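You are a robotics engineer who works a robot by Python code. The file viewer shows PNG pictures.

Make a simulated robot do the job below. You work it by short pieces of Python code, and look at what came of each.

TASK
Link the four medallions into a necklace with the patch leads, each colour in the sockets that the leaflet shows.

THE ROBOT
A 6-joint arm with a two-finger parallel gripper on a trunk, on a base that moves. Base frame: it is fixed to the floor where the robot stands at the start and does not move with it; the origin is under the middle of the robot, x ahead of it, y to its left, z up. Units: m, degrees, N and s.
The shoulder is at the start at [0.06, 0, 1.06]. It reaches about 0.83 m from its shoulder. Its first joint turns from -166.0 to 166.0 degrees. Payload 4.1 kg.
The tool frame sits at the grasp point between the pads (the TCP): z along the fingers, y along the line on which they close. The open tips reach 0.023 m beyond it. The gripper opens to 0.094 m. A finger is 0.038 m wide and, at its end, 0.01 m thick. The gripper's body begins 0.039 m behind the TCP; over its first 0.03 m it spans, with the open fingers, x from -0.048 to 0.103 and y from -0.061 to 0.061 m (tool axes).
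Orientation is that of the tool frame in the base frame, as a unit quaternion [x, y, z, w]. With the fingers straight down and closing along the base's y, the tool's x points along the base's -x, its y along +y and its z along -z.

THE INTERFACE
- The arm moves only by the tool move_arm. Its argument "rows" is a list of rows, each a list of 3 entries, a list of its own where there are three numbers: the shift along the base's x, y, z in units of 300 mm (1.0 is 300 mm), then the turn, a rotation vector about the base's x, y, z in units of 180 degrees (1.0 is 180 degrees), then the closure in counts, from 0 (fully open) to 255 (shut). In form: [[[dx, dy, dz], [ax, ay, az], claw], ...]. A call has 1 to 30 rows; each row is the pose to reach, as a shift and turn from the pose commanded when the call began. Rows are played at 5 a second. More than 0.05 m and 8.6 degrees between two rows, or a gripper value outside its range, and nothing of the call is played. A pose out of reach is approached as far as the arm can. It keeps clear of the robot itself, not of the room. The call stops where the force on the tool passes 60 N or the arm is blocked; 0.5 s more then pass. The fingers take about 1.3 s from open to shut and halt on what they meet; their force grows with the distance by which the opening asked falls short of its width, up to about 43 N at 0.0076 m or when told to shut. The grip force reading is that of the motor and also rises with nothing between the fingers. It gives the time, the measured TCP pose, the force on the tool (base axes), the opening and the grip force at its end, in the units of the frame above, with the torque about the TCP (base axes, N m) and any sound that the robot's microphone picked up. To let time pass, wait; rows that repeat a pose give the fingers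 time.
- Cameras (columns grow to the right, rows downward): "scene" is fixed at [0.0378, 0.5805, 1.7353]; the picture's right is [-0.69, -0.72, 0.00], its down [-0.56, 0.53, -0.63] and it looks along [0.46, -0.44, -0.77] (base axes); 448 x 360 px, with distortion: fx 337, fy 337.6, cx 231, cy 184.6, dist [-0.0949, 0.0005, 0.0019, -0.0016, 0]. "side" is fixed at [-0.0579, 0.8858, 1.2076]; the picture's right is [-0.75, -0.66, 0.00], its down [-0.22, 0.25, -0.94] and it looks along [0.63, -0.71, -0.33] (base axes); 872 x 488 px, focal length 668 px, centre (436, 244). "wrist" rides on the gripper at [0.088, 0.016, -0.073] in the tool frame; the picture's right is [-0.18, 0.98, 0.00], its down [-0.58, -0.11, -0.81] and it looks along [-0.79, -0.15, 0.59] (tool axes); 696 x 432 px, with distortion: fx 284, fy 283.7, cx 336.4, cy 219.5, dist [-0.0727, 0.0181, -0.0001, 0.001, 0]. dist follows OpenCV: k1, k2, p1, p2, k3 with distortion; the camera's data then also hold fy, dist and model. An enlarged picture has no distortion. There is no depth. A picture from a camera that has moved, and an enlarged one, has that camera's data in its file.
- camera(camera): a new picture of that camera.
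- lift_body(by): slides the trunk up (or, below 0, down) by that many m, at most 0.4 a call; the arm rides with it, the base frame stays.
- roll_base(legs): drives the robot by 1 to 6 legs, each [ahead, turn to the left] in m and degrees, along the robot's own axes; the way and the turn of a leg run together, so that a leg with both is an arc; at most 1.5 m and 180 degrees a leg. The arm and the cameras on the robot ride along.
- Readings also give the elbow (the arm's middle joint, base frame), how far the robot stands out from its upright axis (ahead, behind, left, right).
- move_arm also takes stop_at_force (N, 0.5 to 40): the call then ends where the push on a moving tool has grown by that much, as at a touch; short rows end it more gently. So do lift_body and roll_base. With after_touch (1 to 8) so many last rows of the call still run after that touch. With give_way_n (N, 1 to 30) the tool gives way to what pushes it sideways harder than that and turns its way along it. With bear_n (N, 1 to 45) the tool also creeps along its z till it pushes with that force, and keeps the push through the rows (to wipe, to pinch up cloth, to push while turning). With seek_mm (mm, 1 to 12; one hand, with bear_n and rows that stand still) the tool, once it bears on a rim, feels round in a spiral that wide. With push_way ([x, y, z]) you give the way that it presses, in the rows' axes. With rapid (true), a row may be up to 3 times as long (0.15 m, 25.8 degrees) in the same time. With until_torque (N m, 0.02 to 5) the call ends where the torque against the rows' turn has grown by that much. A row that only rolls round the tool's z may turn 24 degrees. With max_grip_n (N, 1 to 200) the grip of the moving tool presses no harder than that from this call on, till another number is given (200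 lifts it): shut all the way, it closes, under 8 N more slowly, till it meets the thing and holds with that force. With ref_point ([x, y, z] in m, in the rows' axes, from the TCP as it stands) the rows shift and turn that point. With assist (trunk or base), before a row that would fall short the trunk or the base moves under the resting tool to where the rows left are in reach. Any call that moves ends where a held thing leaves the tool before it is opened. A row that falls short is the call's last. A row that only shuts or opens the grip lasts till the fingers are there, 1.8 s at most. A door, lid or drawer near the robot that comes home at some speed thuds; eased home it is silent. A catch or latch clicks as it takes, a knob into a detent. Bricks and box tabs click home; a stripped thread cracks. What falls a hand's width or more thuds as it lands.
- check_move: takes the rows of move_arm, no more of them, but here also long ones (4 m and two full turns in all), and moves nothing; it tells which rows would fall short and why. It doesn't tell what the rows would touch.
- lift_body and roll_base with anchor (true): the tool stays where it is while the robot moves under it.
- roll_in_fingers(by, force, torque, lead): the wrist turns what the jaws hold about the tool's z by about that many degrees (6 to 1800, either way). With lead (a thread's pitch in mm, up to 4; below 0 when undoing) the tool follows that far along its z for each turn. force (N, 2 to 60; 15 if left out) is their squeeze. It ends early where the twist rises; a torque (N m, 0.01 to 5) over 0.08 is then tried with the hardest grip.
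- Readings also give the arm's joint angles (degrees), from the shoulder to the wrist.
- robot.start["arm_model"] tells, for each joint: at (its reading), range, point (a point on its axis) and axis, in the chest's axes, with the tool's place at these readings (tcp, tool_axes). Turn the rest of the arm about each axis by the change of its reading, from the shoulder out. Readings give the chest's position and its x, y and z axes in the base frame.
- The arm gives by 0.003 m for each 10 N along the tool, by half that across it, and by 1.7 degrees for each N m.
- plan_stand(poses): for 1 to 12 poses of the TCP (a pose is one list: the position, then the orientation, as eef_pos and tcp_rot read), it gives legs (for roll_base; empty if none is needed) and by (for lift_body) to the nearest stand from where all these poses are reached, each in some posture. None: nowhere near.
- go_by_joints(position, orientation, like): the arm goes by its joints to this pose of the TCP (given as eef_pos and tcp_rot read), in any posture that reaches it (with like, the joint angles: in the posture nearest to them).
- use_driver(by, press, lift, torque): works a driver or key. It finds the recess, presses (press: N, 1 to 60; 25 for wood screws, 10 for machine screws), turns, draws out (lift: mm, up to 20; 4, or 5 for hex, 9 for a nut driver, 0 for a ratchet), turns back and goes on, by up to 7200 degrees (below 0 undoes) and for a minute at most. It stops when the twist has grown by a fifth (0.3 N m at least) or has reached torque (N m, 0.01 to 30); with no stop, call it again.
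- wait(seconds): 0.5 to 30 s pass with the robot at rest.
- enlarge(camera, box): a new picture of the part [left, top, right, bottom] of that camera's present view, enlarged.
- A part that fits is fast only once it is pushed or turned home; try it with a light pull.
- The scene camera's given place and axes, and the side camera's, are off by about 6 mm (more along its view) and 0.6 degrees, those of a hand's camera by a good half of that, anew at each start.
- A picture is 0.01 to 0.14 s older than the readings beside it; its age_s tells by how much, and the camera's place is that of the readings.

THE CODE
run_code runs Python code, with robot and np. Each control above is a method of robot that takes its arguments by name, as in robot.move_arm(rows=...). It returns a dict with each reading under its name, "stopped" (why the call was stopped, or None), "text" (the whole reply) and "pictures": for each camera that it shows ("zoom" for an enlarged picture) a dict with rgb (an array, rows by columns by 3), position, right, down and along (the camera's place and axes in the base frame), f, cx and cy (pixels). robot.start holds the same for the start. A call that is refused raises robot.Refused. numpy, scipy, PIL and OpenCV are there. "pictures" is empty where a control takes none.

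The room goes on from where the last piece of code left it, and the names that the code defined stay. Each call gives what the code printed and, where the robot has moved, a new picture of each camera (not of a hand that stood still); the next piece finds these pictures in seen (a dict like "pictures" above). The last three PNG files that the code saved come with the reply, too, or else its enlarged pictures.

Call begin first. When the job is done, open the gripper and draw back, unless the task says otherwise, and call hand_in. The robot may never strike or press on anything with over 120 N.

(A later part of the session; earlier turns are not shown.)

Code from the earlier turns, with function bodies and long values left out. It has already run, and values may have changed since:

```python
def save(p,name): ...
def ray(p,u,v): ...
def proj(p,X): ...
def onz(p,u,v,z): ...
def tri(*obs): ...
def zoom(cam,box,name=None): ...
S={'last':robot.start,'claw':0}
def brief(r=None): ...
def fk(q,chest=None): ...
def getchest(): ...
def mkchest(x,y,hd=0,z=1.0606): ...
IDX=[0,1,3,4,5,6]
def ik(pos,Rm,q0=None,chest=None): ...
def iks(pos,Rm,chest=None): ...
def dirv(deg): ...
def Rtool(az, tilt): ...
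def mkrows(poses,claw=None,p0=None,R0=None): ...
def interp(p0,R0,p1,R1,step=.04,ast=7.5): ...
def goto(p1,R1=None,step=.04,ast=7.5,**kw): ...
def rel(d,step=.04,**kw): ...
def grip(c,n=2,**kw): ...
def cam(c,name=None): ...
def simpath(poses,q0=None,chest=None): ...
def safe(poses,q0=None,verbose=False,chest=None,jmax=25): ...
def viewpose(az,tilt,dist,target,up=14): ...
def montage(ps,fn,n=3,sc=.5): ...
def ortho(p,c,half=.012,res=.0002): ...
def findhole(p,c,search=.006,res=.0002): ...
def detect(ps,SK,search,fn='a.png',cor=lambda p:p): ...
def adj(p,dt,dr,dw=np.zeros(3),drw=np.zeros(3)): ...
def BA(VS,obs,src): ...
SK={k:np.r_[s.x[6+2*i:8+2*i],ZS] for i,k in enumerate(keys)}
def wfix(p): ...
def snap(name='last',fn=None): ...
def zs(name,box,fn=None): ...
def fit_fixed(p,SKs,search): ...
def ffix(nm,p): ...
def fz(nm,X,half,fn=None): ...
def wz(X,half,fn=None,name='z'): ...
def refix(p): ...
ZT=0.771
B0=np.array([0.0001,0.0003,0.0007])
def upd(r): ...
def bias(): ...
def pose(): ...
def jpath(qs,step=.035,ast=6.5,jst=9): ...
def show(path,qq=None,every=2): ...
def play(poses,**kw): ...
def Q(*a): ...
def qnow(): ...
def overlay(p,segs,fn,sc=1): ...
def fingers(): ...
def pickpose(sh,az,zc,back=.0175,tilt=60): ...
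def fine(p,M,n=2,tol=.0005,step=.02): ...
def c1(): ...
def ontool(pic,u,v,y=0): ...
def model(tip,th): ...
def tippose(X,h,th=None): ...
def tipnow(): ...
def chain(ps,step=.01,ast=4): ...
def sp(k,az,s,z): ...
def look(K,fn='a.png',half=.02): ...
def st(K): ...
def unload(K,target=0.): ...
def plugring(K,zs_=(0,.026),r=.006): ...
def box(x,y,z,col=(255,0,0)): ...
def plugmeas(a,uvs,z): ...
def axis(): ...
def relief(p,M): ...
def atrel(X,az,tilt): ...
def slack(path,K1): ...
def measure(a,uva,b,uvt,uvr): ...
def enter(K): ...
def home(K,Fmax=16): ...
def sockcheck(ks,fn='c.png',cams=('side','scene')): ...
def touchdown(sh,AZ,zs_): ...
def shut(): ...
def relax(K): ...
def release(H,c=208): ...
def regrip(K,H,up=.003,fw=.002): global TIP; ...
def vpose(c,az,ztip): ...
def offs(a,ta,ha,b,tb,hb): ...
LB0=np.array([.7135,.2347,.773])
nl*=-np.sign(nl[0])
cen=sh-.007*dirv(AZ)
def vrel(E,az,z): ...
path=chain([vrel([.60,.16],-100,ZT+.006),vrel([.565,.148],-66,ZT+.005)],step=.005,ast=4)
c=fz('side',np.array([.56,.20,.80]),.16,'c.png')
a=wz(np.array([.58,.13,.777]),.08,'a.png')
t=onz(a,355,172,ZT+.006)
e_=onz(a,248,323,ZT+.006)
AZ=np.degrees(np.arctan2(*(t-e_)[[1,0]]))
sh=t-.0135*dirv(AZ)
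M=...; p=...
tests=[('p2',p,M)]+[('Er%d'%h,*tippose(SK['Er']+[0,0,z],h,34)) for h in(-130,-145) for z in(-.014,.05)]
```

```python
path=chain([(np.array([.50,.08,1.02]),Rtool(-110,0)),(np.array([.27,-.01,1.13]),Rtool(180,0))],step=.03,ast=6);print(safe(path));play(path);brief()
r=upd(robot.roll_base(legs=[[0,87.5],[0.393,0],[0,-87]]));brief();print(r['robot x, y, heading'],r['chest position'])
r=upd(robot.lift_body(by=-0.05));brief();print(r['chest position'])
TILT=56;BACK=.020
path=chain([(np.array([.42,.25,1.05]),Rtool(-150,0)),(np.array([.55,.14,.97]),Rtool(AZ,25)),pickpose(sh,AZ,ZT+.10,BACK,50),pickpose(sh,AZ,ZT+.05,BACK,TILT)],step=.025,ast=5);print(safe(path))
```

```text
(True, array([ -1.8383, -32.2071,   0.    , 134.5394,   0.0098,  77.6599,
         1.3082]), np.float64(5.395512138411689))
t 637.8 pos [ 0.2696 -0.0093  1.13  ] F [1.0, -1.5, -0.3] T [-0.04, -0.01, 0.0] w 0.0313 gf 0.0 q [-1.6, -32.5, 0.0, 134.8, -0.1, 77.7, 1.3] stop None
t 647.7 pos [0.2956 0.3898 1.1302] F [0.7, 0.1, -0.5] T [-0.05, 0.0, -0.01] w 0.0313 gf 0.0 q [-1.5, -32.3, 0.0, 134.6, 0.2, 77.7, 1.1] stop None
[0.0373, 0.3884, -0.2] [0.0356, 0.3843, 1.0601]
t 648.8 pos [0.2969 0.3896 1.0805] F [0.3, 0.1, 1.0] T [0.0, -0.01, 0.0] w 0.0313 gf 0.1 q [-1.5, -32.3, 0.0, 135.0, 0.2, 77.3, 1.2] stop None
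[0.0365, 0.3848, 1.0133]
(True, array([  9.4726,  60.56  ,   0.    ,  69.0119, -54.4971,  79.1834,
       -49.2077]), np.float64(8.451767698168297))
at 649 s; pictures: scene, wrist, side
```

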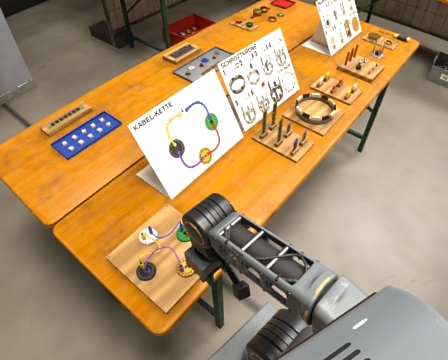

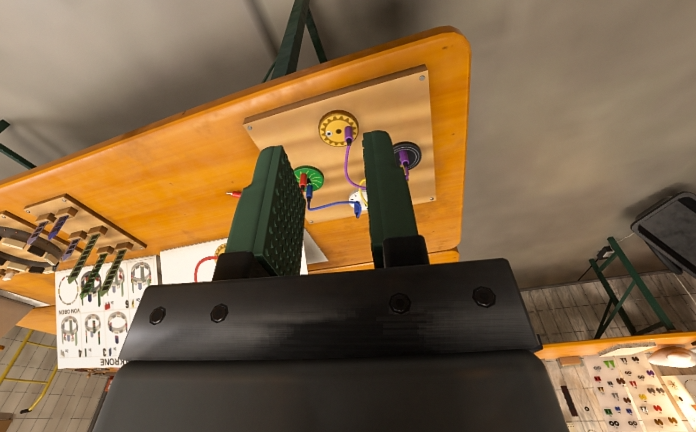

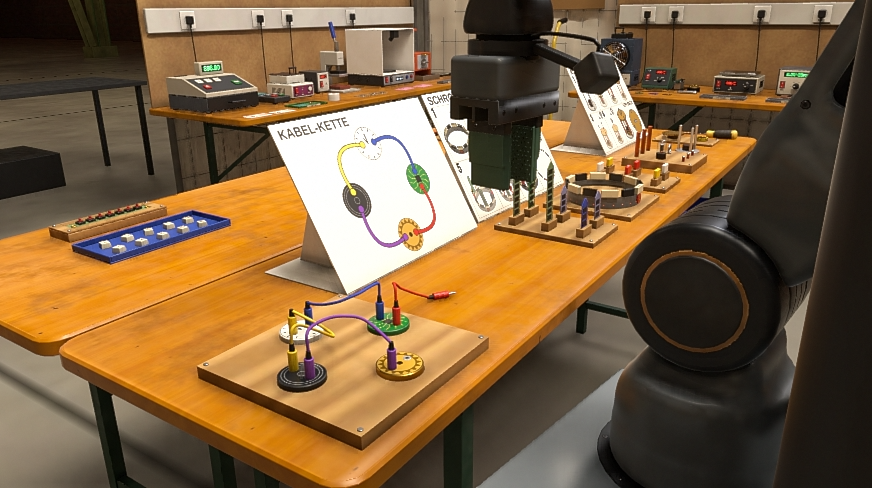

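```python
def bias(): return np.mean(S['res'][-40:],0)-B0
for i in range(0,len(path),4):
    r=play(path[i:i+4]);print(r['chest position'],(S['res'][-1]*1000).round(1),(bias()*1000).round(1))
    if r['stopped']:break
goto(*pickpose(sh,AZ,ZT+.025,BACK,TILT),step=.006,stop_at_force=3);brief()
a=wz(sh-.006*dirv(AZ),.04,'a.png');b=fz('side',np.array([.61,.22,.83]),.14,'b.png')
```

```text
[0.0362, 0.3849, 1.0133] [-0.  -0.6  1. ] [-0.1 -0.4  0. ]
[0.0364, 0.3849, 1.0133] [ 1.5 -0.1  1.5] [ 0.4 -0.4  0.3]
[0.0363, 0.3848, 1.0133] [0.8 0.2 1.6] [ 0.5 -0.3  0.4]
[0.0363, 0.3849, 1.0133] [ 0.6 -0.9  0.1] [ 0.5 -0.5  0.2]
[0.0363, 0.3847, 1.0133] [ 1.2  0.7 -0.2] [ 0.6 -0.3  0. ]
[0.0365, 0.3848, 1.0133] [-0.5 -0.8 -0.5] [ 0.4 -0.4 -0.1]
[0.0368, 0.3847, 1.0133] [ 0.7 -0.4  0.9] [ 0.4 -0.5 -0.1]
t 658.3 pos [0.5989 0.1554 0.8226] F [0.4, -0.1, 0.2] T [0.01, -0.02, -0.02] w 0.0313 gf 0.1 q [9.5, 63.7, 0.0, 67.8, -55.2, 77.9, -47.3] stop None
at 658 s; pictures: scene, wrist, side, a.png, b.png
```

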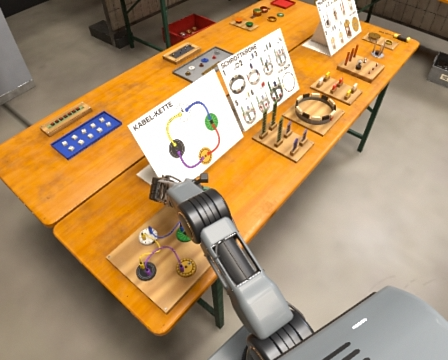

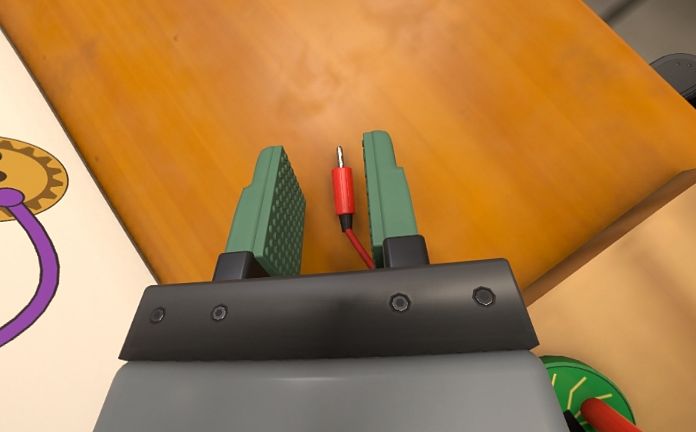

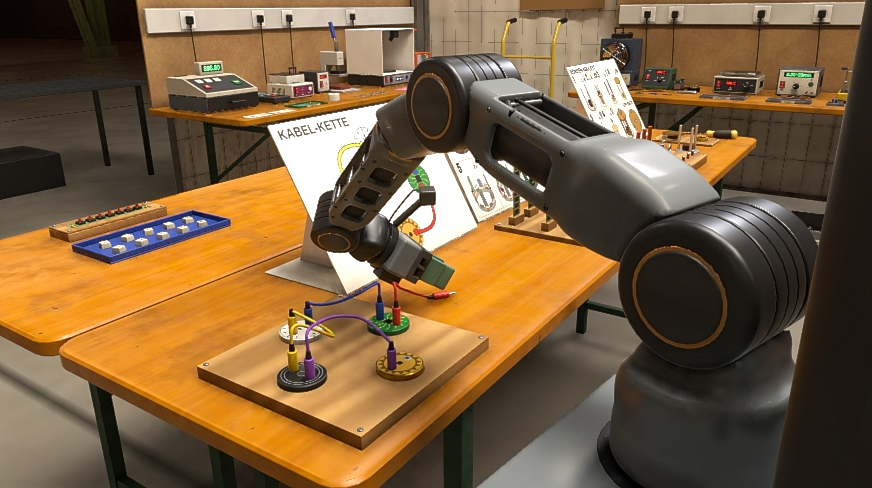

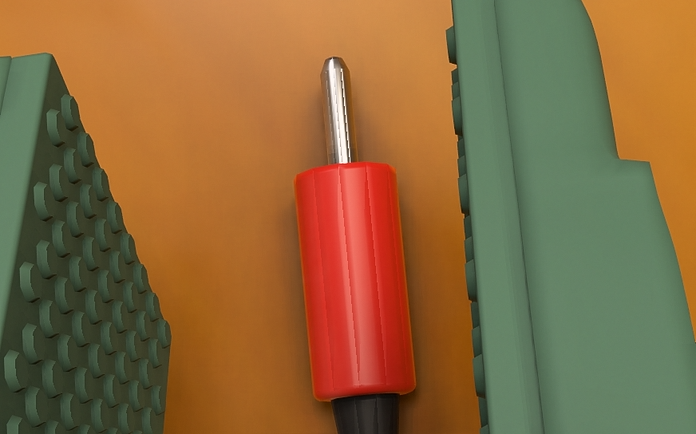

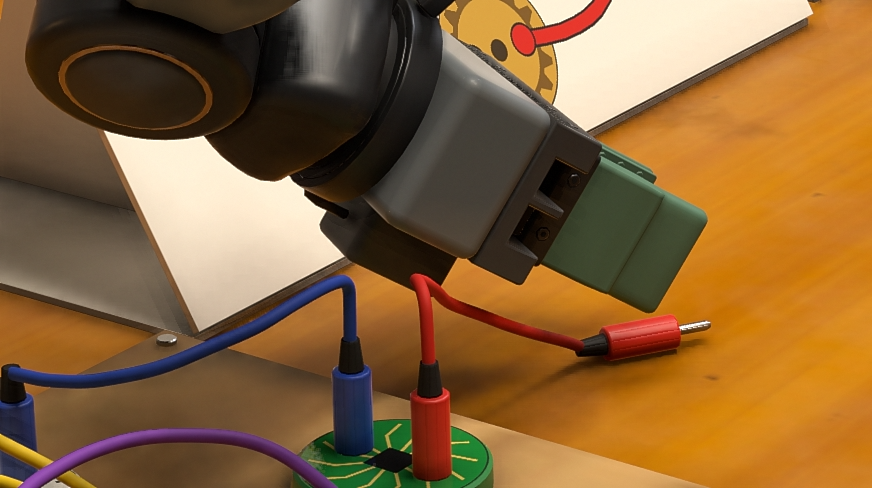

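```python
sh,AZ=plugmeas(a,[(335,57),(345,174),(365,393)],ZT+.006)
goto(*pickpose(sh,AZ,ZT+.012,BACK,TILT),step=.004,stop_at_force=3)
r=touchdown(sh,AZ,ZT)
a=wz(sh-.006*dirv(AZ),.04,'a.png');b=fz('side',np.array([.61,.22,.83]),.14,'b.png')
```

```text
sh [0.5869 0.1315 0.777 ] az -115.5 len 25.6 13.8 back 18.6 tool [array([-16.7,   1.8,  60.5]), array([-24.4,   1.5,  49. ]), array([-38.6,   1.2,  27.7])]
STOPPED stopped in row 7: the force on the tool changed by as much as was asked; the commanded pose now lies on the row's line, as far along as the tool got
t 663.0 pos [0.5977 0.1576 0.7974] F [0.5, 0.0, 0.7] T [0.01, 0.0, -0.01] w 0.0313 gf 0.0 q [9.3, 67.5, 0.0, 65.3, -54.8, 78.1, -46.0] stop stopped in row 7: the force on the tool changed by as much as was asked; the commanded pose now lies on the row's line, as far along as the tool got
c1 [0.595  0.1505 0.7705] back 0.02063602781194921 lat -0.0008952190410822474
at 663 s; pictures: scene, wrist, side, a.png, b.png
```

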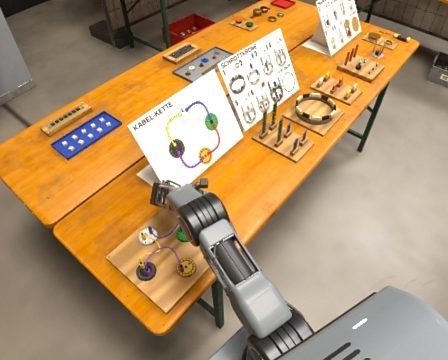

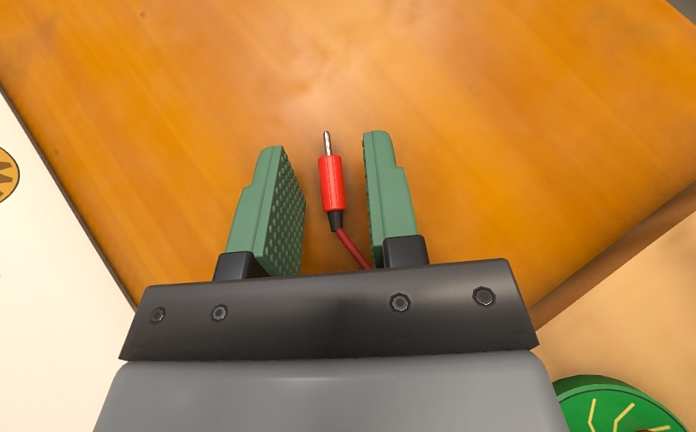

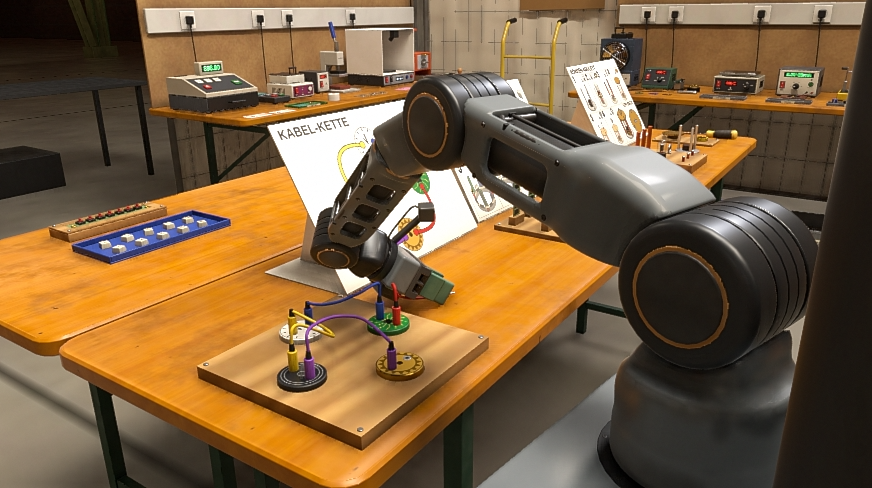

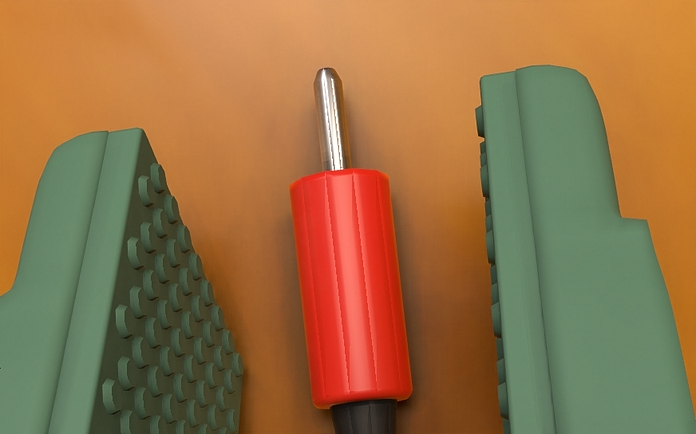

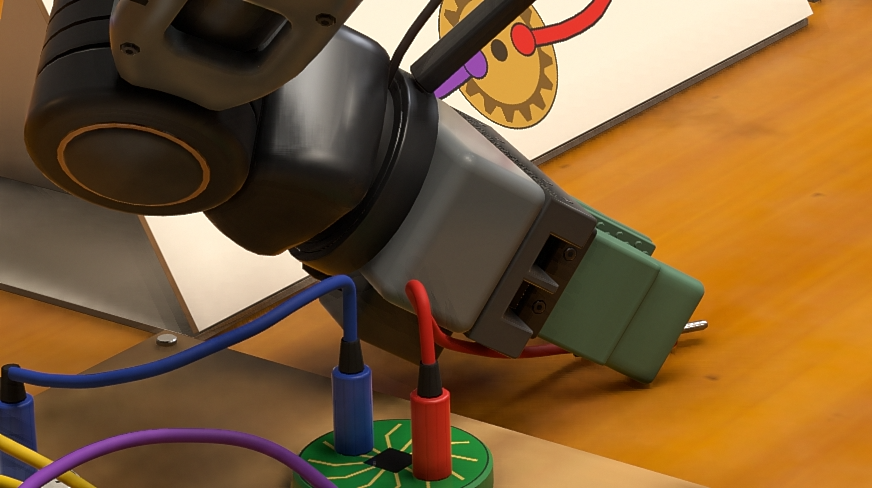

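```python
sh,AZ=plugmeas(a,[(326,68),(339,182),(362,398)],ZT+.006)
p,M=pose();rel(-M[:,1]*.001+[0,0,.0002]);shut()
p,M=pose();TIP=M.T@(sh+.0135*dirv(AZ)-p);TIP[1]=0;TH=34;print(TIP*1000)
rel([-.005,.003,.03],step=.008);brief()
path=chain([atrel([.56,.175,.86],-120,25),atrel([.52,.185,.88],-125,-5),atrel([.495,.20,.885],-128,-34)],step=.012,ast=4)
print(safe(path),slack(path,'Gr'));play(path,stop_at_force=6);brief()
p,M=pose()
b=fz('side',p+M@np.array([-.01,0,.025]),.06,'b.png');a=wz(p+M@np.array([-.005,0,.03]),.035,'a.png')
```

```text
sh [0.5879 0.1323 0.777 ] az -115.2 len 25.5 13.7 back 19.4 tool [array([ 4.7, -1.7, 47. ]), array([-2.8, -1.5, 35.6]), array([-17. ,  -1.4,  14.4])]
t 665.8 pos [0.6001 0.156  0.798 ] F [0.8, 0.7, -0.6] T [0.02, -0.02, -0.01] w 0.0101 gf 43.5 q [9.4, 67.8, 0.0, 64.6, -54.8, 78.2, -46.4] stop None
[0.5968 0.1493 0.7707]
[ 4.3144  0.     46.6596]
t 666.9 pos [0.5952 0.1591 0.8296] F [0.1, 1.3, 0.0] T [0.02, 0.02, -0.03] w 0.0101 gf 43.1 q [9.2, 62.8, 0.0, 68.7, -54.5, 78.8, -47.1] stop None
(True, array([  40.7695,   30.5104,    0.    ,  110.8889,   46.003 ,   50.9418,
       -126.6286]), np.float64(5.202938615132357)) [134, 130, 127, 125, 122, 121, 120, 120, 119, 118, 117, 116, 116, 117, 117, 118, 117, 117, 116, 116, 115, 115, 115, 116]
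t 673.3 pos [0.4786 0.1816 0.8751] F [0.2, 0.3, 0.3] T [0.01, -0.01, -0.01] w 0.0101 gf 42.4 q [41.0, 30.6, 0.0, 111.0, 46.2, 51.1, -127.1] stop None
at 673 s; pictures: scene, wrist, side, b.png, a.png
```

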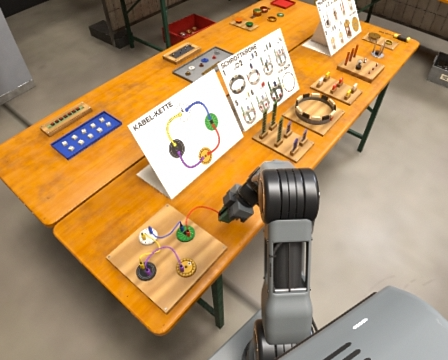

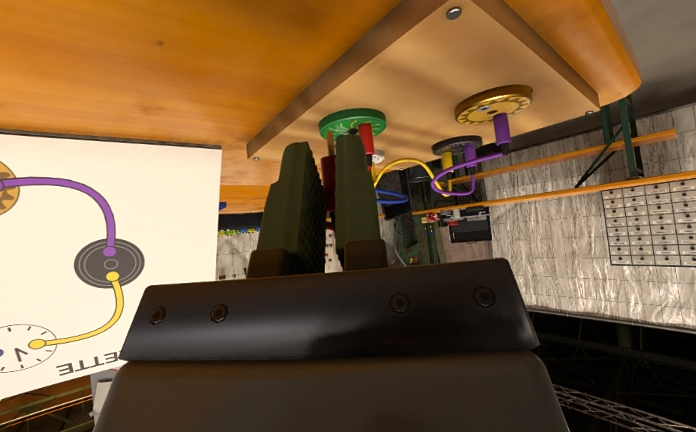

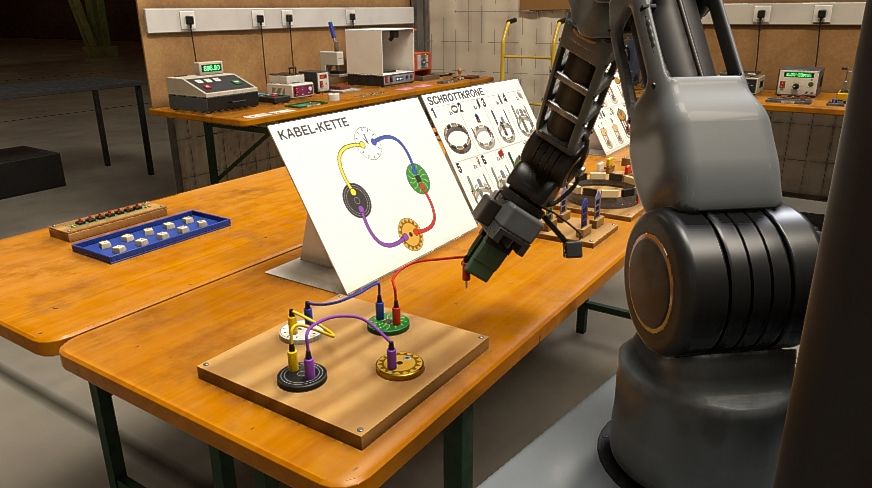

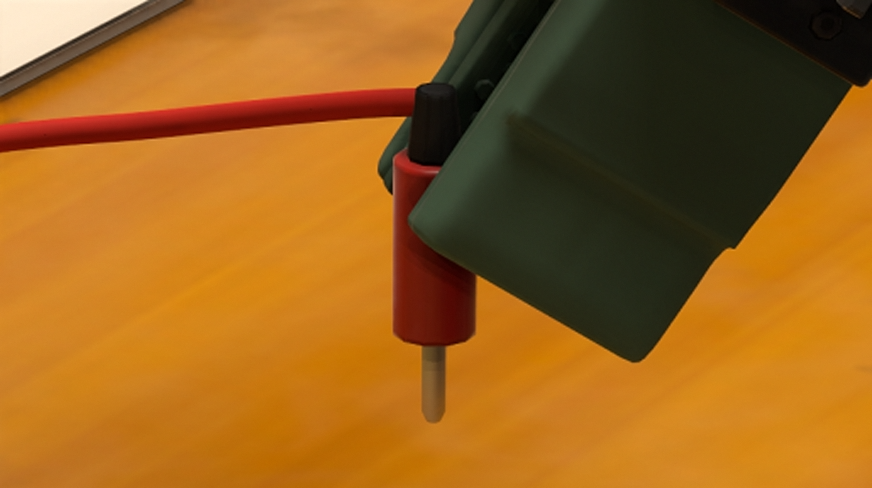

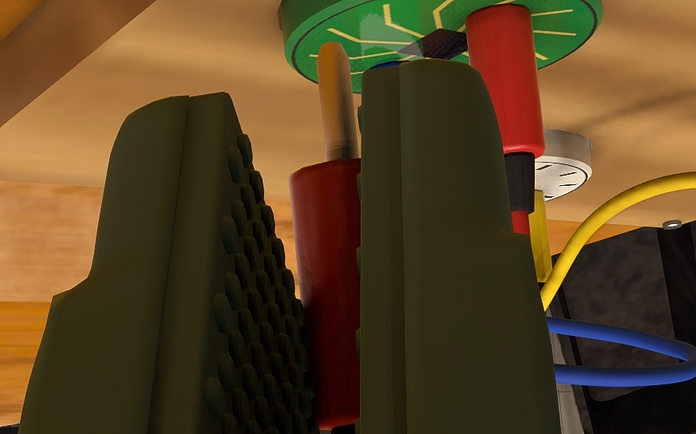

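```python
tp,th=measure(a,(331,43),b,(433,421),(435,90))
TIP=tp.copy();TH=th;K='Er';H=-132
path=chain([atrel([.455,.245,.885],-132,-TH),atrel([.448,.30,.885],-135,-TH),tippose(SK[K]+[0,0,.03],H)],step=.01,ast=4)
print(safe(path),slack(path,'Gr'));r=play(path,stop_at_force=5);brief()
b=fz('side',SK[K]+[0,0,.03],.12,'b.png')
```

```text
tip [ 4.2527 -0.5164 46.8656] [0.0, 0.0] theta 34.41918561661798 len 0.0497515162964367
(True, array([  23.0571,   17.7588,    0.    ,  135.6711,   68.9416,   34.9818,
       -132.3943]), np.float64(2.365304949467145)) [114, 112, 111, 110, 111, 111, 113, 110, 109, 108, 107, 108, 109, 107, 105, 105, 105, 106, 107]
t 680.7 pos [0.4535 0.336  0.8674] F [0.1, -0.5, 0.2] T [-0.01, 0.0, 0.02] w 0.0101 gf 43.2 q [22.9, 18.0, 0.0, 135.1, 68.5, 35.0, -131.5] stop None
at 681 s; pictures: scene, wrist, side, b.png
```

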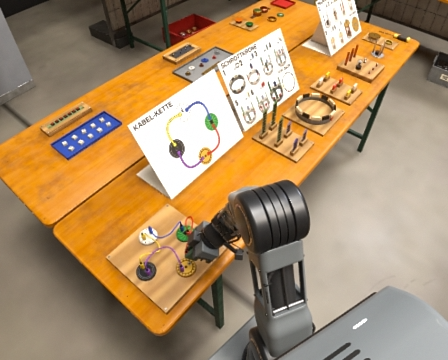

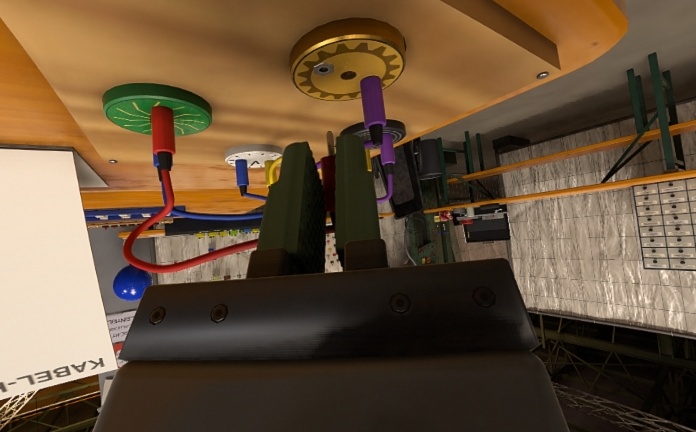

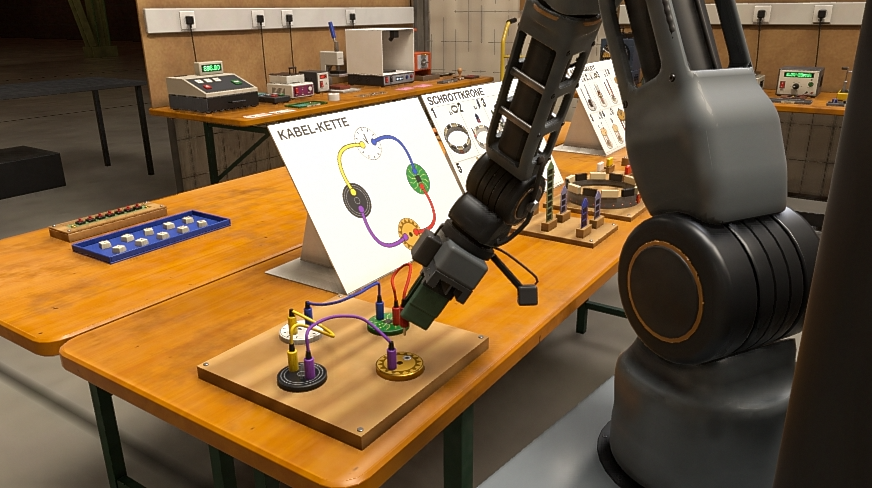

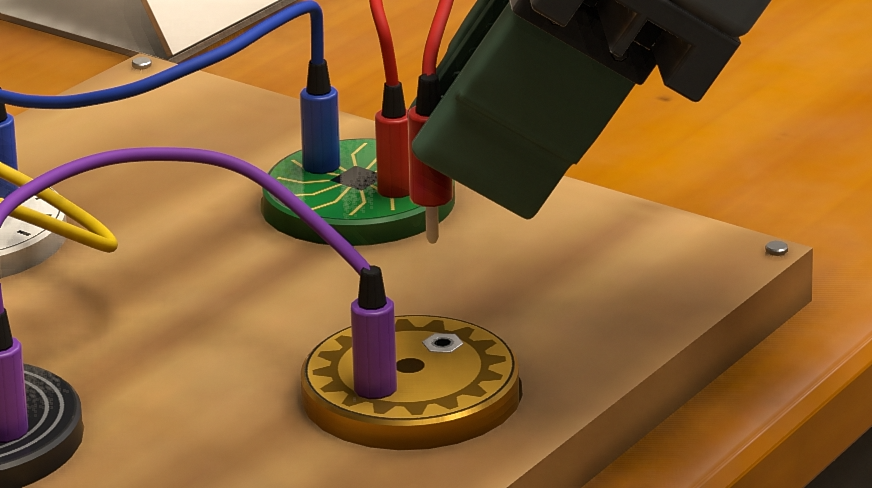

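```python
goto(*tippose(SK[K]+[0,0,.008],H),step=.004,stop_at_force=4)
fine(*tippose(SK[K]+[0,0,.004],H),n=1,step=.005);upd(robot.wait(seconds=.5));st(K)
a=look(K);b=fz('side',SK[K]+[0,0,.012],.05)
overlay(b,[([tipnow()],(0,255,255)),([SK[K]],(255,0,0))],'b.png',1.3)
```

```text
err mm [-0.7   0.49  0.72] deg 0.16
tip-sock mm [-0.71  0.42  4.62] F [0.6, -0.1, -0.1] T [-0.01, -0.03, -0.02] w 0.0101 []
at 684 s; pictures: scene, wrist, side, a.png, b.png
```

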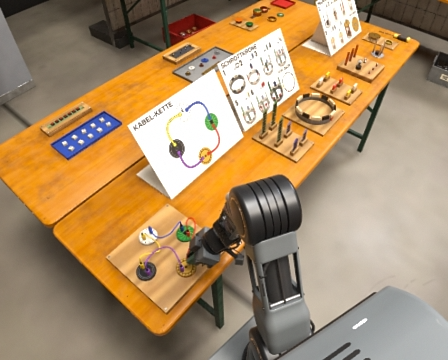

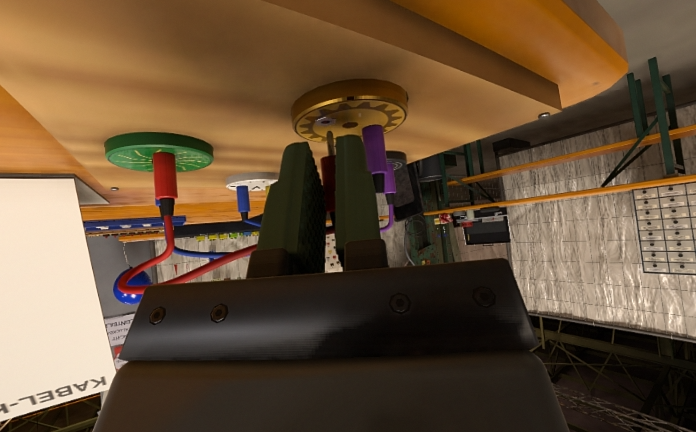

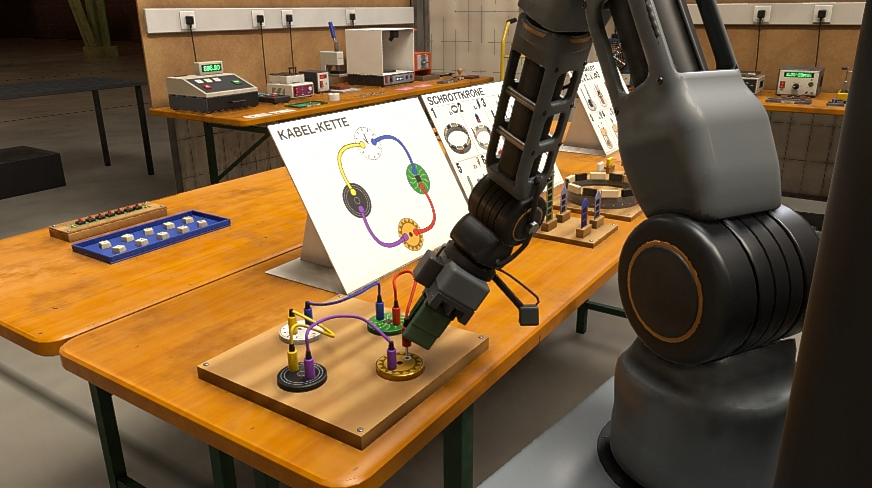

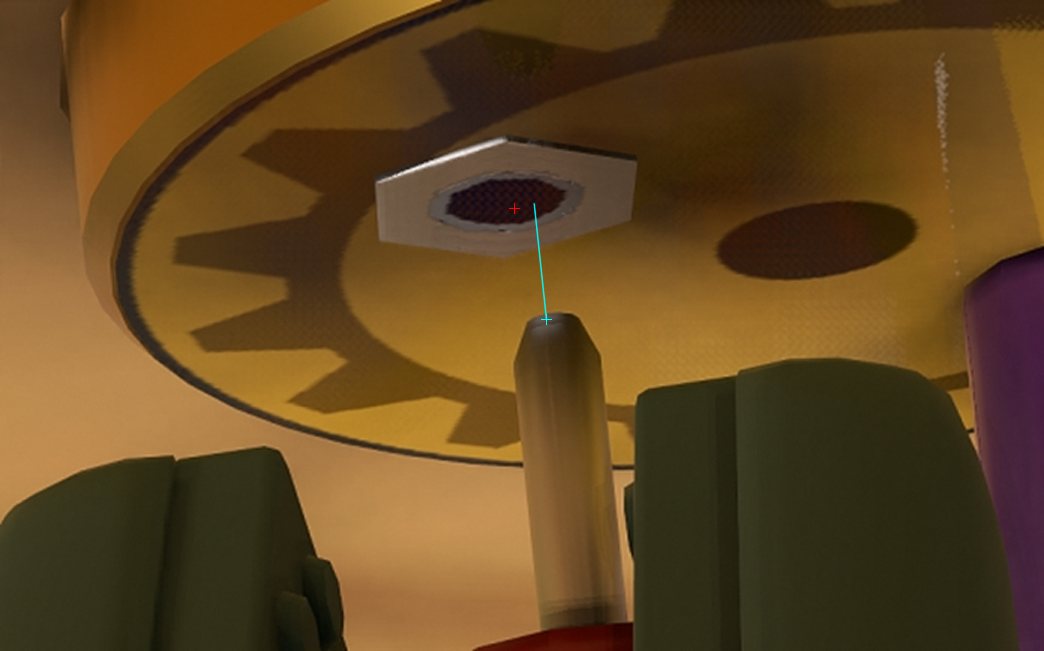

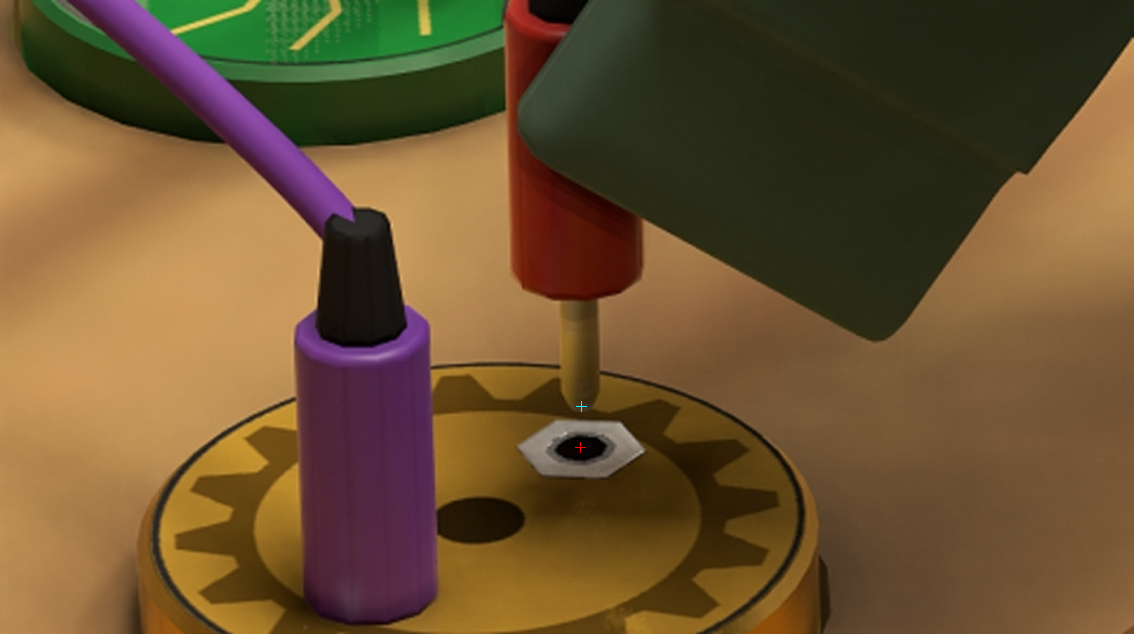

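```python
d=offs(a,(552,320),(506,201),b,(581,408),(581,448))
rel([d[0],d[1],-.0015],step=.001);upd(robot.wait(seconds=.7));st(K)
a=look(K);b=fz('side',SK[K]+[0,0,.012],.05)
overlay(b,[([tipnow()],(0,255,255)),([SK[K]],(255,0,0))],'b.png',1.3)
```

```text
(array([0.4658, 0.3529, 0.8021]), [0.0001, 0.0001]) (array([0.4668, 0.352 , 0.7973]), [0.0, 0.0]) d [ 0.9858 -0.9138 -4.8536] lat -1.3503360138962712 along h 0.019440615916825218
tip-sock mm [ 0.35 -0.65  1.9 ] F [0.0, -0.1, -0.4] T [-0.02, -0.02, -0.06] w 0.0101 []
at 686 s; pictures: scene, wrist, side, a.png, b.png
```

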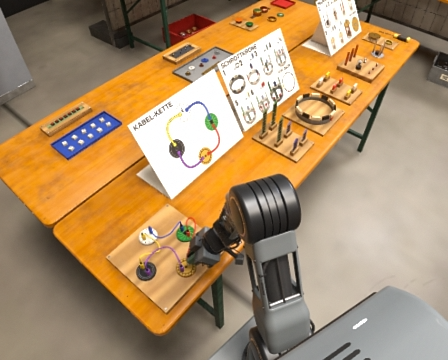

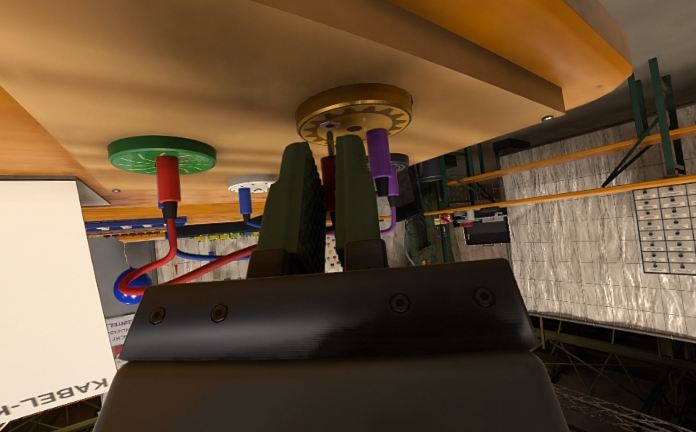

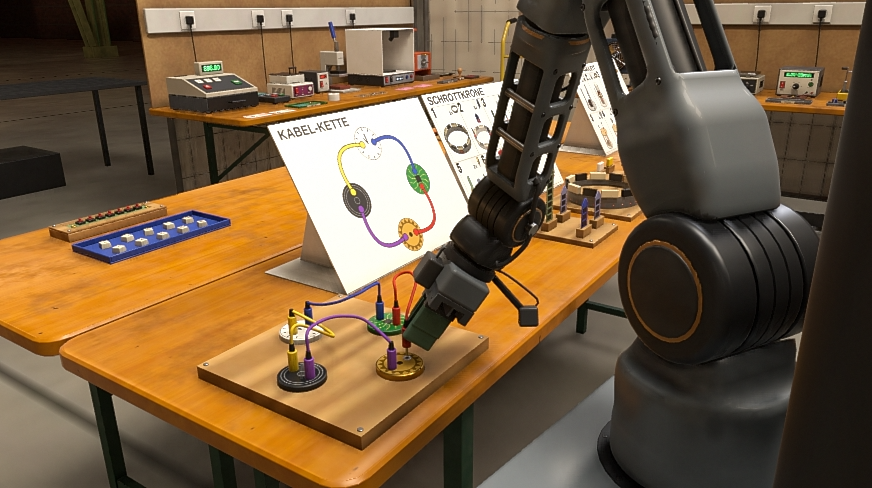

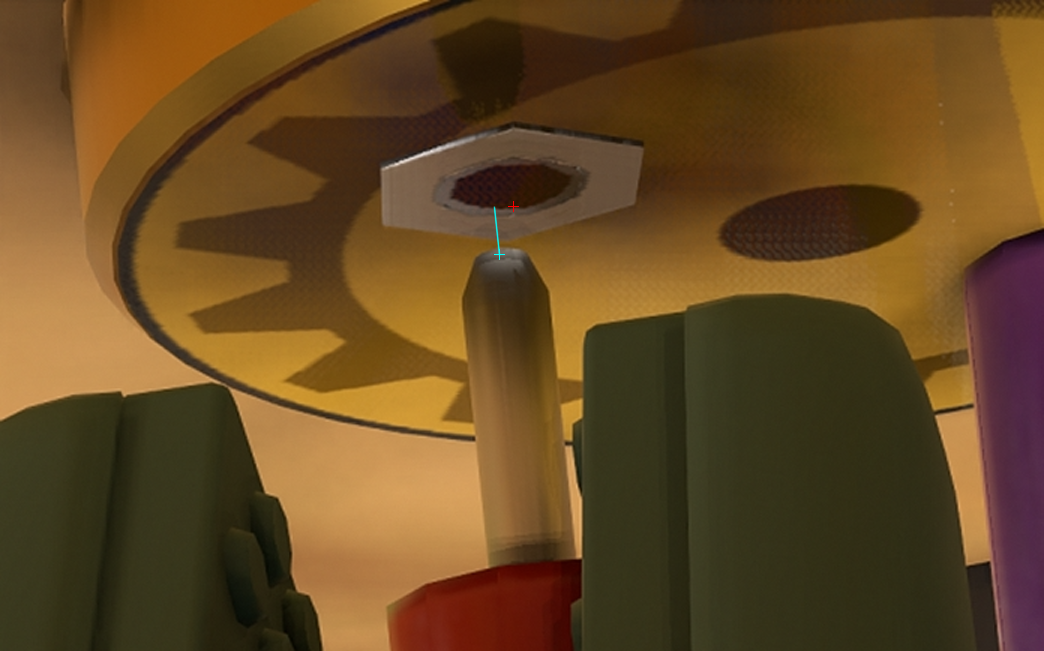

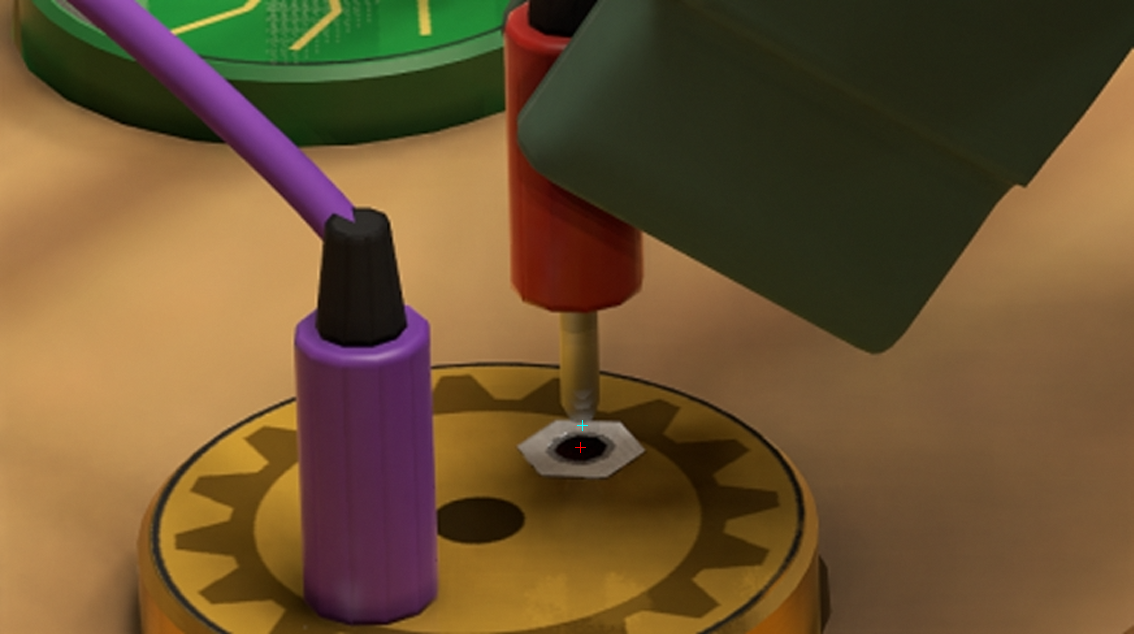

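```python
print(K,H); print(pose()); print(tipnow(), SK[K]); st(K)
look(K)
```

```text
Er -132
(array([0.4514, 0.3349, 0.8405]), array([[-0.5545, -0.7418,  0.3771],
       [-0.6118,  0.6706,  0.4196],
       [-0.5641,  0.002 , -0.8257]]))
[0.467  0.3517 0.7994] [0.4667 0.3523 0.7975]
tip-sock mm [ 0.35 -0.65  1.9 ] F [0.0, -0.1, -0.4] T [-0.02, -0.02, -0.06] w 0.0101 []
at 686 s; pictures: a.png
```

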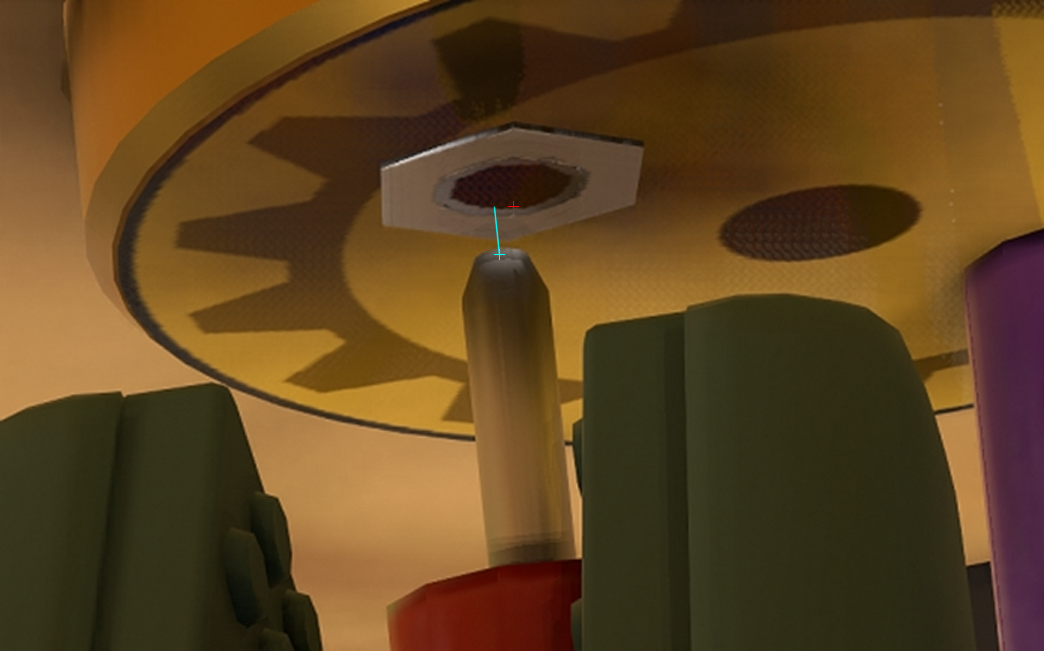

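```python
p,M=pose(); rel(.0005*M[:,1]+np.array([0,0,-.0005]),step=.001); st(K)
r=enter(K)
print(r['stopped'])
look(K); fz('side',SK[K]+[0,0,.012],.04,'b.png')
```

```text
tip-sock mm [-0.42 -0.54  1.88] F [0.3, 0.8, -0.6] T [-0.03, -0.05, 0.02] w 0.0101 []
tip-sock mm [ 0.37 -0.68 -4.37] F [-0.1, -0.4, 1.2] T [0.07, -0.01, 0.01] w 0.0101 []
None
at 688 s; pictures: scene, wrist, side, a.png, b.png
```

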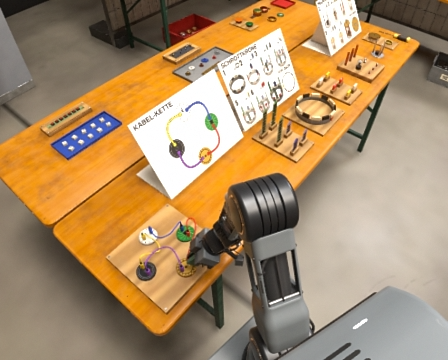

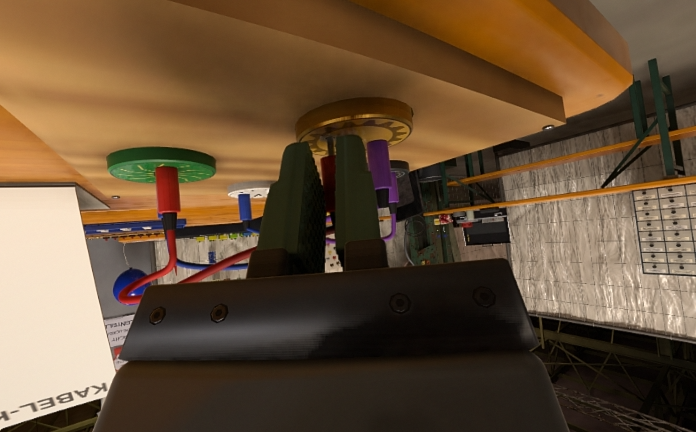

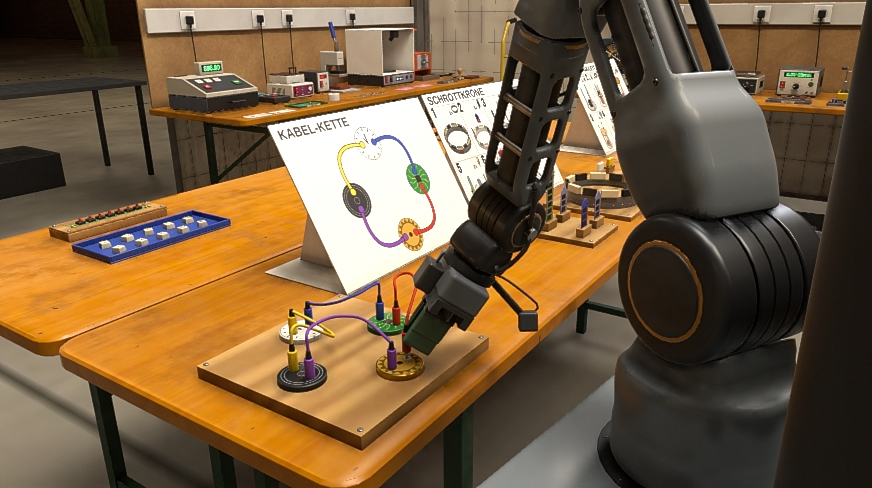

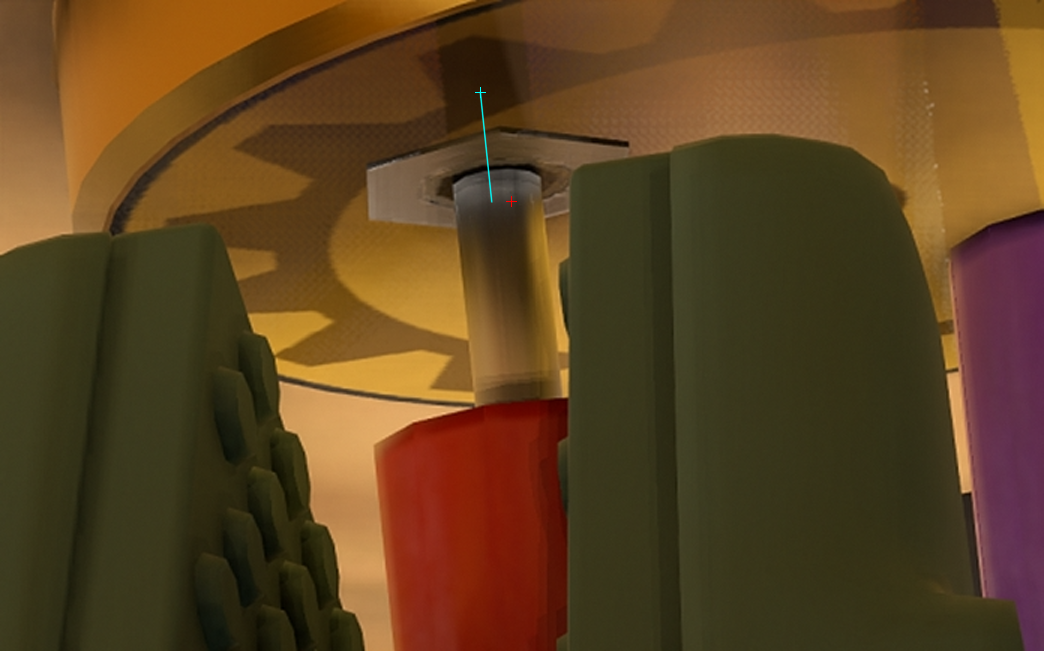

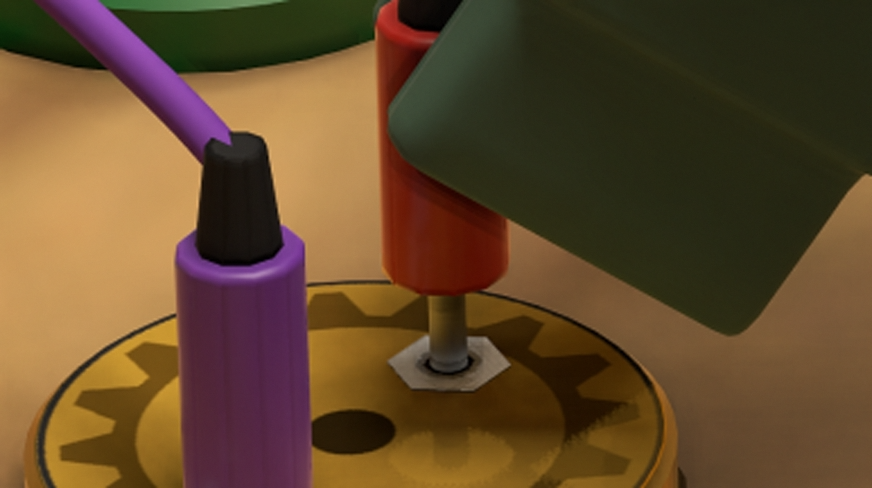

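```python
home(K,16)
look(K); fz('side',SK[K]+[0,0,.012],.05,'b.png')
```

```text
tip-sock mm [ 0.35 -0.75 -7.39] F [0.3, 0.0, 3.1] T [0.11, -0.01, 0.01] w 0.0101 []
tip-sock mm [ 0.75 -1.15 -8.29] F [-0.2, -1.9, 5.0] T [0.03, -0.02, 0.0] w 0.0101 []
tip-sock mm [ 0.54 -1.07 -9.93] F [-0.3, 0.9, 9.5] T [0.22, -0.14, 0.01] w 0.0101 []
tip-sock mm [  0.72  -0.37 -12.68] F [-1.0, -0.8, 9.2] T [0.11, -0.11, -0.01] w 0.0101 []
tip-sock mm [  0.5   -0.24 -14.16] F [-0.3, 1.1, 8.2] T [0.16, -0.08, 0.0] w 0.0101 ['heard: snap']
tip-sock mm [  0.94  -0.69 -14.67] F [-0.9, -1.2, 12.8] T [0.16, -0.1, 0.05] w 0.0101 []
tip-sock mm [  1.27  -1.05 -14.61] F [-1.4, -0.6, 20.2] T [0.27, -0.17, 0.03] w 0.0101 []
at 693 s; pictures: scene, wrist, side, a.png, b.png
```

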